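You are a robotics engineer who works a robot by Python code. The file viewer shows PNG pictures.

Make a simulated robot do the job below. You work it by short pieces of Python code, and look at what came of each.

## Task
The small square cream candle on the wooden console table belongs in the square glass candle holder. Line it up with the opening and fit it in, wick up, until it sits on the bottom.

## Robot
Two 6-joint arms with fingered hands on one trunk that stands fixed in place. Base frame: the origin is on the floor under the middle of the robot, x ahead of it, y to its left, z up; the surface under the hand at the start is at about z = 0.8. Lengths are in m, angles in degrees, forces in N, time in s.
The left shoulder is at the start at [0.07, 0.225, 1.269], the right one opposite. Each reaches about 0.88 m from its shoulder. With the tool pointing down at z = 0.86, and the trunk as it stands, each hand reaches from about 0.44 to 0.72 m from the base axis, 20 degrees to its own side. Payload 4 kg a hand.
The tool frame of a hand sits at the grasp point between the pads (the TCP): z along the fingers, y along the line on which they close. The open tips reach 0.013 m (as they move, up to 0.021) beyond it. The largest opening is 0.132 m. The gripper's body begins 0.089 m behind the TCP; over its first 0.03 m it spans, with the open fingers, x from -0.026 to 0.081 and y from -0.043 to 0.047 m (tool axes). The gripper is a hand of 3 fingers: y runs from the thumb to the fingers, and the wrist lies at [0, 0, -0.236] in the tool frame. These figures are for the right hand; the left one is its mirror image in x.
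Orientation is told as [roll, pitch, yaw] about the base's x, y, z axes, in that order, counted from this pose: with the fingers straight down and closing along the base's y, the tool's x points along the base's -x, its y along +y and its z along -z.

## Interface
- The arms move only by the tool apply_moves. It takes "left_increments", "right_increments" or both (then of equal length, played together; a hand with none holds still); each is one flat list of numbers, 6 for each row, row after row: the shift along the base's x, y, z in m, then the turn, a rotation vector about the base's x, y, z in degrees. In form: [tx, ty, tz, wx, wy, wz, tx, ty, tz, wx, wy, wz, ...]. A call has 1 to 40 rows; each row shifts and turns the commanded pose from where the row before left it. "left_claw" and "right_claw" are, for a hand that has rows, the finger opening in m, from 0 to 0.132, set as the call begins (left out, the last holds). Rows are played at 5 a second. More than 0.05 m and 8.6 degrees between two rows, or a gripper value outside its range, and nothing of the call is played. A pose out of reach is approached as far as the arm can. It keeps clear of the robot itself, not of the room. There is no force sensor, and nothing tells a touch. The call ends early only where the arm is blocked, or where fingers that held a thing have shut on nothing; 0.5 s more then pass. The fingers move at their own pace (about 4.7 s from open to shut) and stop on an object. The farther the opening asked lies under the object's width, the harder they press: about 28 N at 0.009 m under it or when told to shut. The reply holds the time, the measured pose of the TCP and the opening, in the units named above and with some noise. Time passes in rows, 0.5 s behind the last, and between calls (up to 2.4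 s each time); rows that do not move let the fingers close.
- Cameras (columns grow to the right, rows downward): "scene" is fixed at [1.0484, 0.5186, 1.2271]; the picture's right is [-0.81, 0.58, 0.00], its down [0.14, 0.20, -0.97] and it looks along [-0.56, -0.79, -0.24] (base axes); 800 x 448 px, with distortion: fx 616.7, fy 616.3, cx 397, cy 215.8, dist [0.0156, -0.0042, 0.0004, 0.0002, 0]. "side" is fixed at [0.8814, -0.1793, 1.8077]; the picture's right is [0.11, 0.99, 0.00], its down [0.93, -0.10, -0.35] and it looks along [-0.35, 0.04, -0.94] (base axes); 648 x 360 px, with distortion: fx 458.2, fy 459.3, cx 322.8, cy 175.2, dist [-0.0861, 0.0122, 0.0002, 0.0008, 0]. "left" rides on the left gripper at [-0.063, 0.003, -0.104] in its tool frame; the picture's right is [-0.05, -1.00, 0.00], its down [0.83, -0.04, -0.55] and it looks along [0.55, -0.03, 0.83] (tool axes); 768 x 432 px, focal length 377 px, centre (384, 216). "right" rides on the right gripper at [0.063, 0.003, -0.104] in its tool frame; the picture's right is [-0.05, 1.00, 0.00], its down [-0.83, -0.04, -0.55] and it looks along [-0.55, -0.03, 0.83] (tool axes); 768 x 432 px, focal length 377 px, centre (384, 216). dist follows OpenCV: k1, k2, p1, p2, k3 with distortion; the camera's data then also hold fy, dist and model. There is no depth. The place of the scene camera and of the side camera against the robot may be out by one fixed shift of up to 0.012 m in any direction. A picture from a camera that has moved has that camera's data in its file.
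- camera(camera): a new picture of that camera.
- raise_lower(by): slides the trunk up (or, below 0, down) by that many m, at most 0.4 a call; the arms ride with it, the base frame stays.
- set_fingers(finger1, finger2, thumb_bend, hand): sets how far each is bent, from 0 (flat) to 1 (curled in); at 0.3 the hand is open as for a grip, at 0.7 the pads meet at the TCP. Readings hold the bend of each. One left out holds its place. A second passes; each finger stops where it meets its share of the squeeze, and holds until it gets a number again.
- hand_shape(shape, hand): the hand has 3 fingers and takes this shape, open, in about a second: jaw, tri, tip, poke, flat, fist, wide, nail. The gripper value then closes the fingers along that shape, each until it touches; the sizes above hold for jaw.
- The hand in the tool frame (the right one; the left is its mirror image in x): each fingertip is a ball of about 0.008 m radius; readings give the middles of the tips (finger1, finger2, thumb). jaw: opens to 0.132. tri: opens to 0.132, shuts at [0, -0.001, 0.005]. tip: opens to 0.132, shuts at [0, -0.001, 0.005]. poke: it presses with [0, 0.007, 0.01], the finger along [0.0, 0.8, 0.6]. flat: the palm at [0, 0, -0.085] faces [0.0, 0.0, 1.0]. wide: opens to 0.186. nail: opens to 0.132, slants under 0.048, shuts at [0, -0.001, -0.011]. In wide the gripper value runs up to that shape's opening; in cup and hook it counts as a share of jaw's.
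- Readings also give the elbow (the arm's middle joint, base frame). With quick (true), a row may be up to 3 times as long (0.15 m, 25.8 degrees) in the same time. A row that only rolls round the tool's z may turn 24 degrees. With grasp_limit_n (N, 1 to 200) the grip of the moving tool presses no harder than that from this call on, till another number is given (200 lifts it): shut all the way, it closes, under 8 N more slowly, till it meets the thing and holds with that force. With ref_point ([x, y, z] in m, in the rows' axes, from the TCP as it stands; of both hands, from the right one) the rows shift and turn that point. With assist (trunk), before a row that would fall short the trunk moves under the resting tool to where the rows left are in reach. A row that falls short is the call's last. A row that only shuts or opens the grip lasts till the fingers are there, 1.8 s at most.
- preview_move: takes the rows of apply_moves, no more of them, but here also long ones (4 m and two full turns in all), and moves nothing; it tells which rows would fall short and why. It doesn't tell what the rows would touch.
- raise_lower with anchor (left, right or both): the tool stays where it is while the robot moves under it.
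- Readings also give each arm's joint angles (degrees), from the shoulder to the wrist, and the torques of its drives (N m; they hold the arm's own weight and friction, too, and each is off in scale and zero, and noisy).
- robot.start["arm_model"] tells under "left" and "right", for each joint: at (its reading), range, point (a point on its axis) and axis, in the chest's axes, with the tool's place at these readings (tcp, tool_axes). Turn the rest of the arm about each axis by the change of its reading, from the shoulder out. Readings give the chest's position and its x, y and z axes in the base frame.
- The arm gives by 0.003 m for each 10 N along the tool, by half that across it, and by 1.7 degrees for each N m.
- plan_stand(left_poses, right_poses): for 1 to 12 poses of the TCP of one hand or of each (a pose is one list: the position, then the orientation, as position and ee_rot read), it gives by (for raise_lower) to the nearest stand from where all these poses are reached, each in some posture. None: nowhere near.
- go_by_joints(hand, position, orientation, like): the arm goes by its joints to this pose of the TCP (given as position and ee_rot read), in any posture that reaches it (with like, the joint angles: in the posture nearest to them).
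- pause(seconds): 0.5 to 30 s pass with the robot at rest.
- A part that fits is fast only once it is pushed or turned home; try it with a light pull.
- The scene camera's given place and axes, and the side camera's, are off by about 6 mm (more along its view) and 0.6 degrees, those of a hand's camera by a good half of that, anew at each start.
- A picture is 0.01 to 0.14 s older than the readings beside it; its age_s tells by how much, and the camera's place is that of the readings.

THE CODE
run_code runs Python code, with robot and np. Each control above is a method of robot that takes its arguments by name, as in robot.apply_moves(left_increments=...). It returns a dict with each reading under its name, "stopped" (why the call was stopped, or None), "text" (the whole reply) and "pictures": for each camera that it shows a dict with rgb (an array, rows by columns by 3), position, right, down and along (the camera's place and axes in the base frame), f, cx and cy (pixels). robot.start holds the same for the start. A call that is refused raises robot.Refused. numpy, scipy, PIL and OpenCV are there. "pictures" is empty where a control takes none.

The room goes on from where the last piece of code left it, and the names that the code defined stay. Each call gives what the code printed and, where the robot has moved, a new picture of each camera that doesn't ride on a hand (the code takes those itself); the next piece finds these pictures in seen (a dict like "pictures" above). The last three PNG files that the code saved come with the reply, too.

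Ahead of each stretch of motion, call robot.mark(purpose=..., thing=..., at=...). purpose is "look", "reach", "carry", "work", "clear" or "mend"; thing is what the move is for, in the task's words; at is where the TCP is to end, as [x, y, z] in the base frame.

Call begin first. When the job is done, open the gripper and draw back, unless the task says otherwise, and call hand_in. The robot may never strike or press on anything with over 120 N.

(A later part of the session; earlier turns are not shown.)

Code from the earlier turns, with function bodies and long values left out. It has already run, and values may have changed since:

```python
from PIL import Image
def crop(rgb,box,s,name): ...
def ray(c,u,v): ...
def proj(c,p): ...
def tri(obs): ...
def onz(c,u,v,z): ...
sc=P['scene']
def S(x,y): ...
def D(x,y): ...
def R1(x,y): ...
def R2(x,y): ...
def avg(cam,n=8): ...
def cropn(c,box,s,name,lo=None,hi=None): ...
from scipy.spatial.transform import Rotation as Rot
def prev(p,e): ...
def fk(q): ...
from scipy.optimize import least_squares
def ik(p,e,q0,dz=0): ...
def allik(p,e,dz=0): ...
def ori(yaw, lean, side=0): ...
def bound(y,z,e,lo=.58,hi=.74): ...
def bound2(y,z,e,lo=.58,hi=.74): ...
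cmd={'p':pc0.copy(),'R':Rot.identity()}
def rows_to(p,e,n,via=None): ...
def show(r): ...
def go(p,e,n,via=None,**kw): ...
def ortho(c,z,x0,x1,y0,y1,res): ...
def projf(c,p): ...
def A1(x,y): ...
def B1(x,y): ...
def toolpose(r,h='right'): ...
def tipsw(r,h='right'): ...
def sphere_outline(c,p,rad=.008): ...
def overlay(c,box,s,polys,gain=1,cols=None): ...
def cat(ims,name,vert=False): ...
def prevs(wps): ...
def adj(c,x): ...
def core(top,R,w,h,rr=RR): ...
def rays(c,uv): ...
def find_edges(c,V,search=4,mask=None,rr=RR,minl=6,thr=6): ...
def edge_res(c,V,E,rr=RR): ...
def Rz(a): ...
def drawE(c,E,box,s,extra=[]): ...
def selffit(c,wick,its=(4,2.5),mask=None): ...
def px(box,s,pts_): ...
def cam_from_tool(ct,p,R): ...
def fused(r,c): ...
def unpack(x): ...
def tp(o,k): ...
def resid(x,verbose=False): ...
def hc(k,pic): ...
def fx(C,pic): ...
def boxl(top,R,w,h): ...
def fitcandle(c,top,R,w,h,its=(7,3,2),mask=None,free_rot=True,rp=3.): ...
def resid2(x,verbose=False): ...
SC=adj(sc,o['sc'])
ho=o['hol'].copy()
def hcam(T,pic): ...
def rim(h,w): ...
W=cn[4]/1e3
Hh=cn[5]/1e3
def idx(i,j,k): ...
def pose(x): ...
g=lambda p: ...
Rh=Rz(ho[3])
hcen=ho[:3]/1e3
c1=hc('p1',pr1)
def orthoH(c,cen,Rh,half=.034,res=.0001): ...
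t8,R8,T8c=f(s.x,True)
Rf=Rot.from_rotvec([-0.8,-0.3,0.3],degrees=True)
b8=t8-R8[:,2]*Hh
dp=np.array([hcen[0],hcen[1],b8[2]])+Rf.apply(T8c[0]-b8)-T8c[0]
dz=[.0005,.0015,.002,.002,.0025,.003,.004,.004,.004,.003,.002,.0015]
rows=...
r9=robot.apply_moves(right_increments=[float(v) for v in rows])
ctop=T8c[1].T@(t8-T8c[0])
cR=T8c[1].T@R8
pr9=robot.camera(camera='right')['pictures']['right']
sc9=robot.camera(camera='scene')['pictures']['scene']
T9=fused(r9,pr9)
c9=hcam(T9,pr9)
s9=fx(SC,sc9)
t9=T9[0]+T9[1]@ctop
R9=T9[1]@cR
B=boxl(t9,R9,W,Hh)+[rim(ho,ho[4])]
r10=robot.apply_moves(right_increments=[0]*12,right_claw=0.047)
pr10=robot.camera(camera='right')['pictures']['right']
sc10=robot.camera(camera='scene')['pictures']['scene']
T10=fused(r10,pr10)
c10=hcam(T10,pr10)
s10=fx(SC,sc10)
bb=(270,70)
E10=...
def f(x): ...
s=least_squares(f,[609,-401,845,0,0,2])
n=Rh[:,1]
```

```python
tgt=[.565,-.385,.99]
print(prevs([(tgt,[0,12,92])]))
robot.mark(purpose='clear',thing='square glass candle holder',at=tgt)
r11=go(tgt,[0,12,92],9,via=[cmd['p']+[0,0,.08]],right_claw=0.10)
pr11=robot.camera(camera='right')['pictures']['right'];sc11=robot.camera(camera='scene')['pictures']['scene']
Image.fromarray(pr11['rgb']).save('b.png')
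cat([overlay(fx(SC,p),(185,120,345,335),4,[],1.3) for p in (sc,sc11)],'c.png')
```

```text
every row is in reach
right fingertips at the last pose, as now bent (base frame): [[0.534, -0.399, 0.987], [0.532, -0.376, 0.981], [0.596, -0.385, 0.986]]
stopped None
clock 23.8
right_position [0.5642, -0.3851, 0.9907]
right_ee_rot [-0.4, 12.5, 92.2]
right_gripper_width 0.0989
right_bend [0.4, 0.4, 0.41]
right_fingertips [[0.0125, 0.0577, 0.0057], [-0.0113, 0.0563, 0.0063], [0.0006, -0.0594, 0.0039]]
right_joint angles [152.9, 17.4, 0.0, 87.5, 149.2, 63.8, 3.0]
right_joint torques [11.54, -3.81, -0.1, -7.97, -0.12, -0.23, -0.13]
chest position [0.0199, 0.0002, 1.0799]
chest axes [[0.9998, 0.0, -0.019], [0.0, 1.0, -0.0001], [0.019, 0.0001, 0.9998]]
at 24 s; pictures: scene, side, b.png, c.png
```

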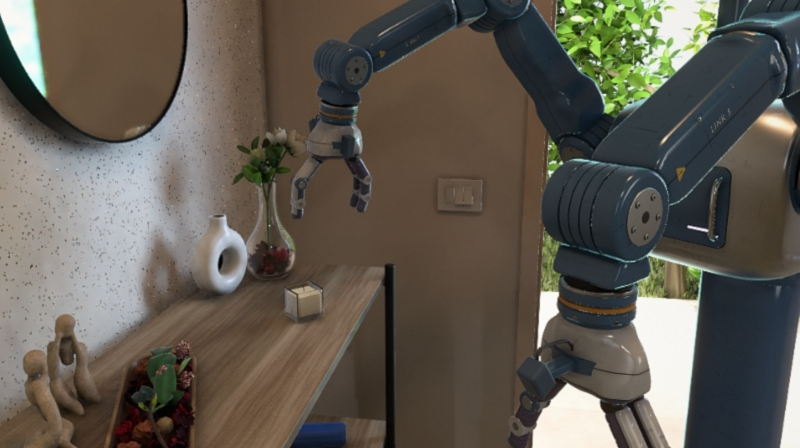

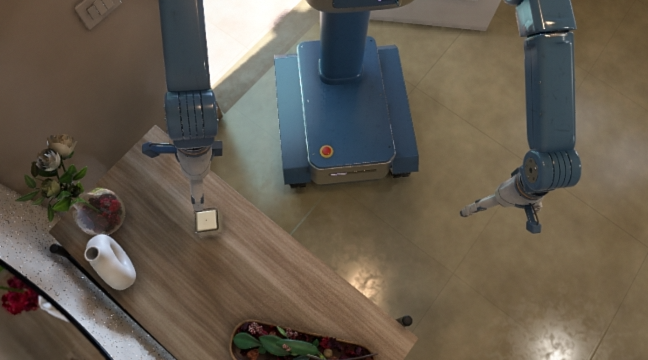

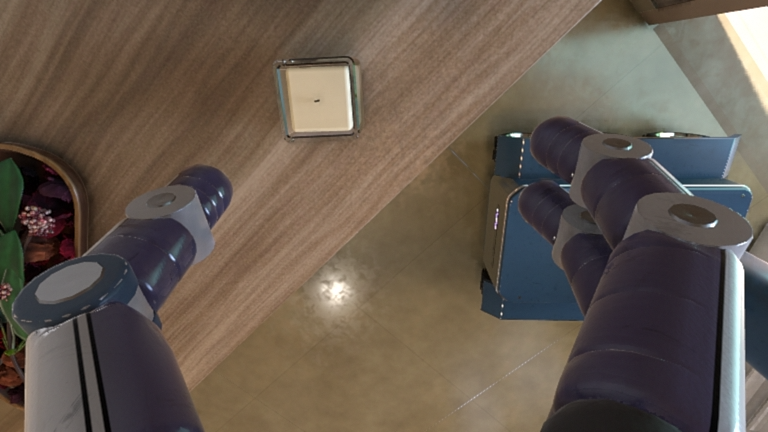

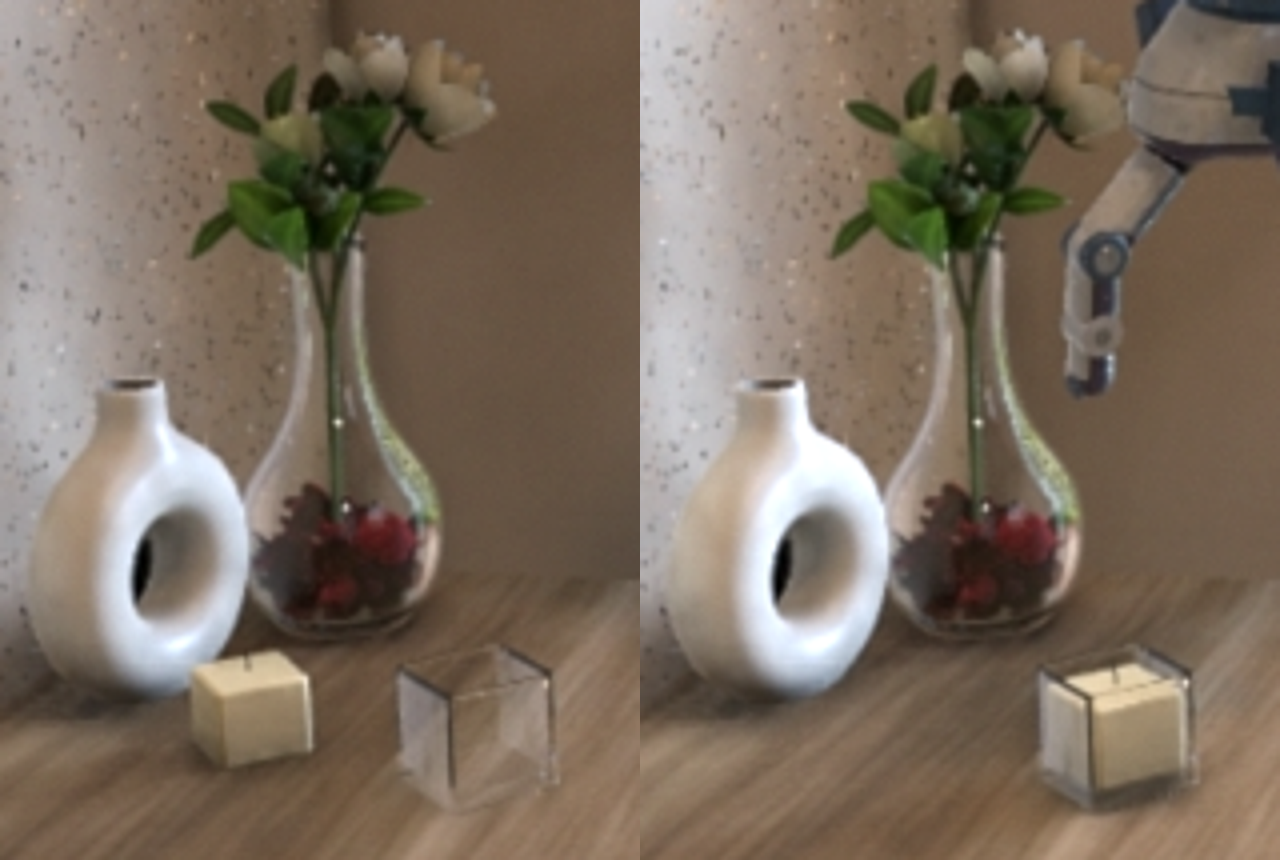

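Request:
hand_in()

```text
Handed in.
```

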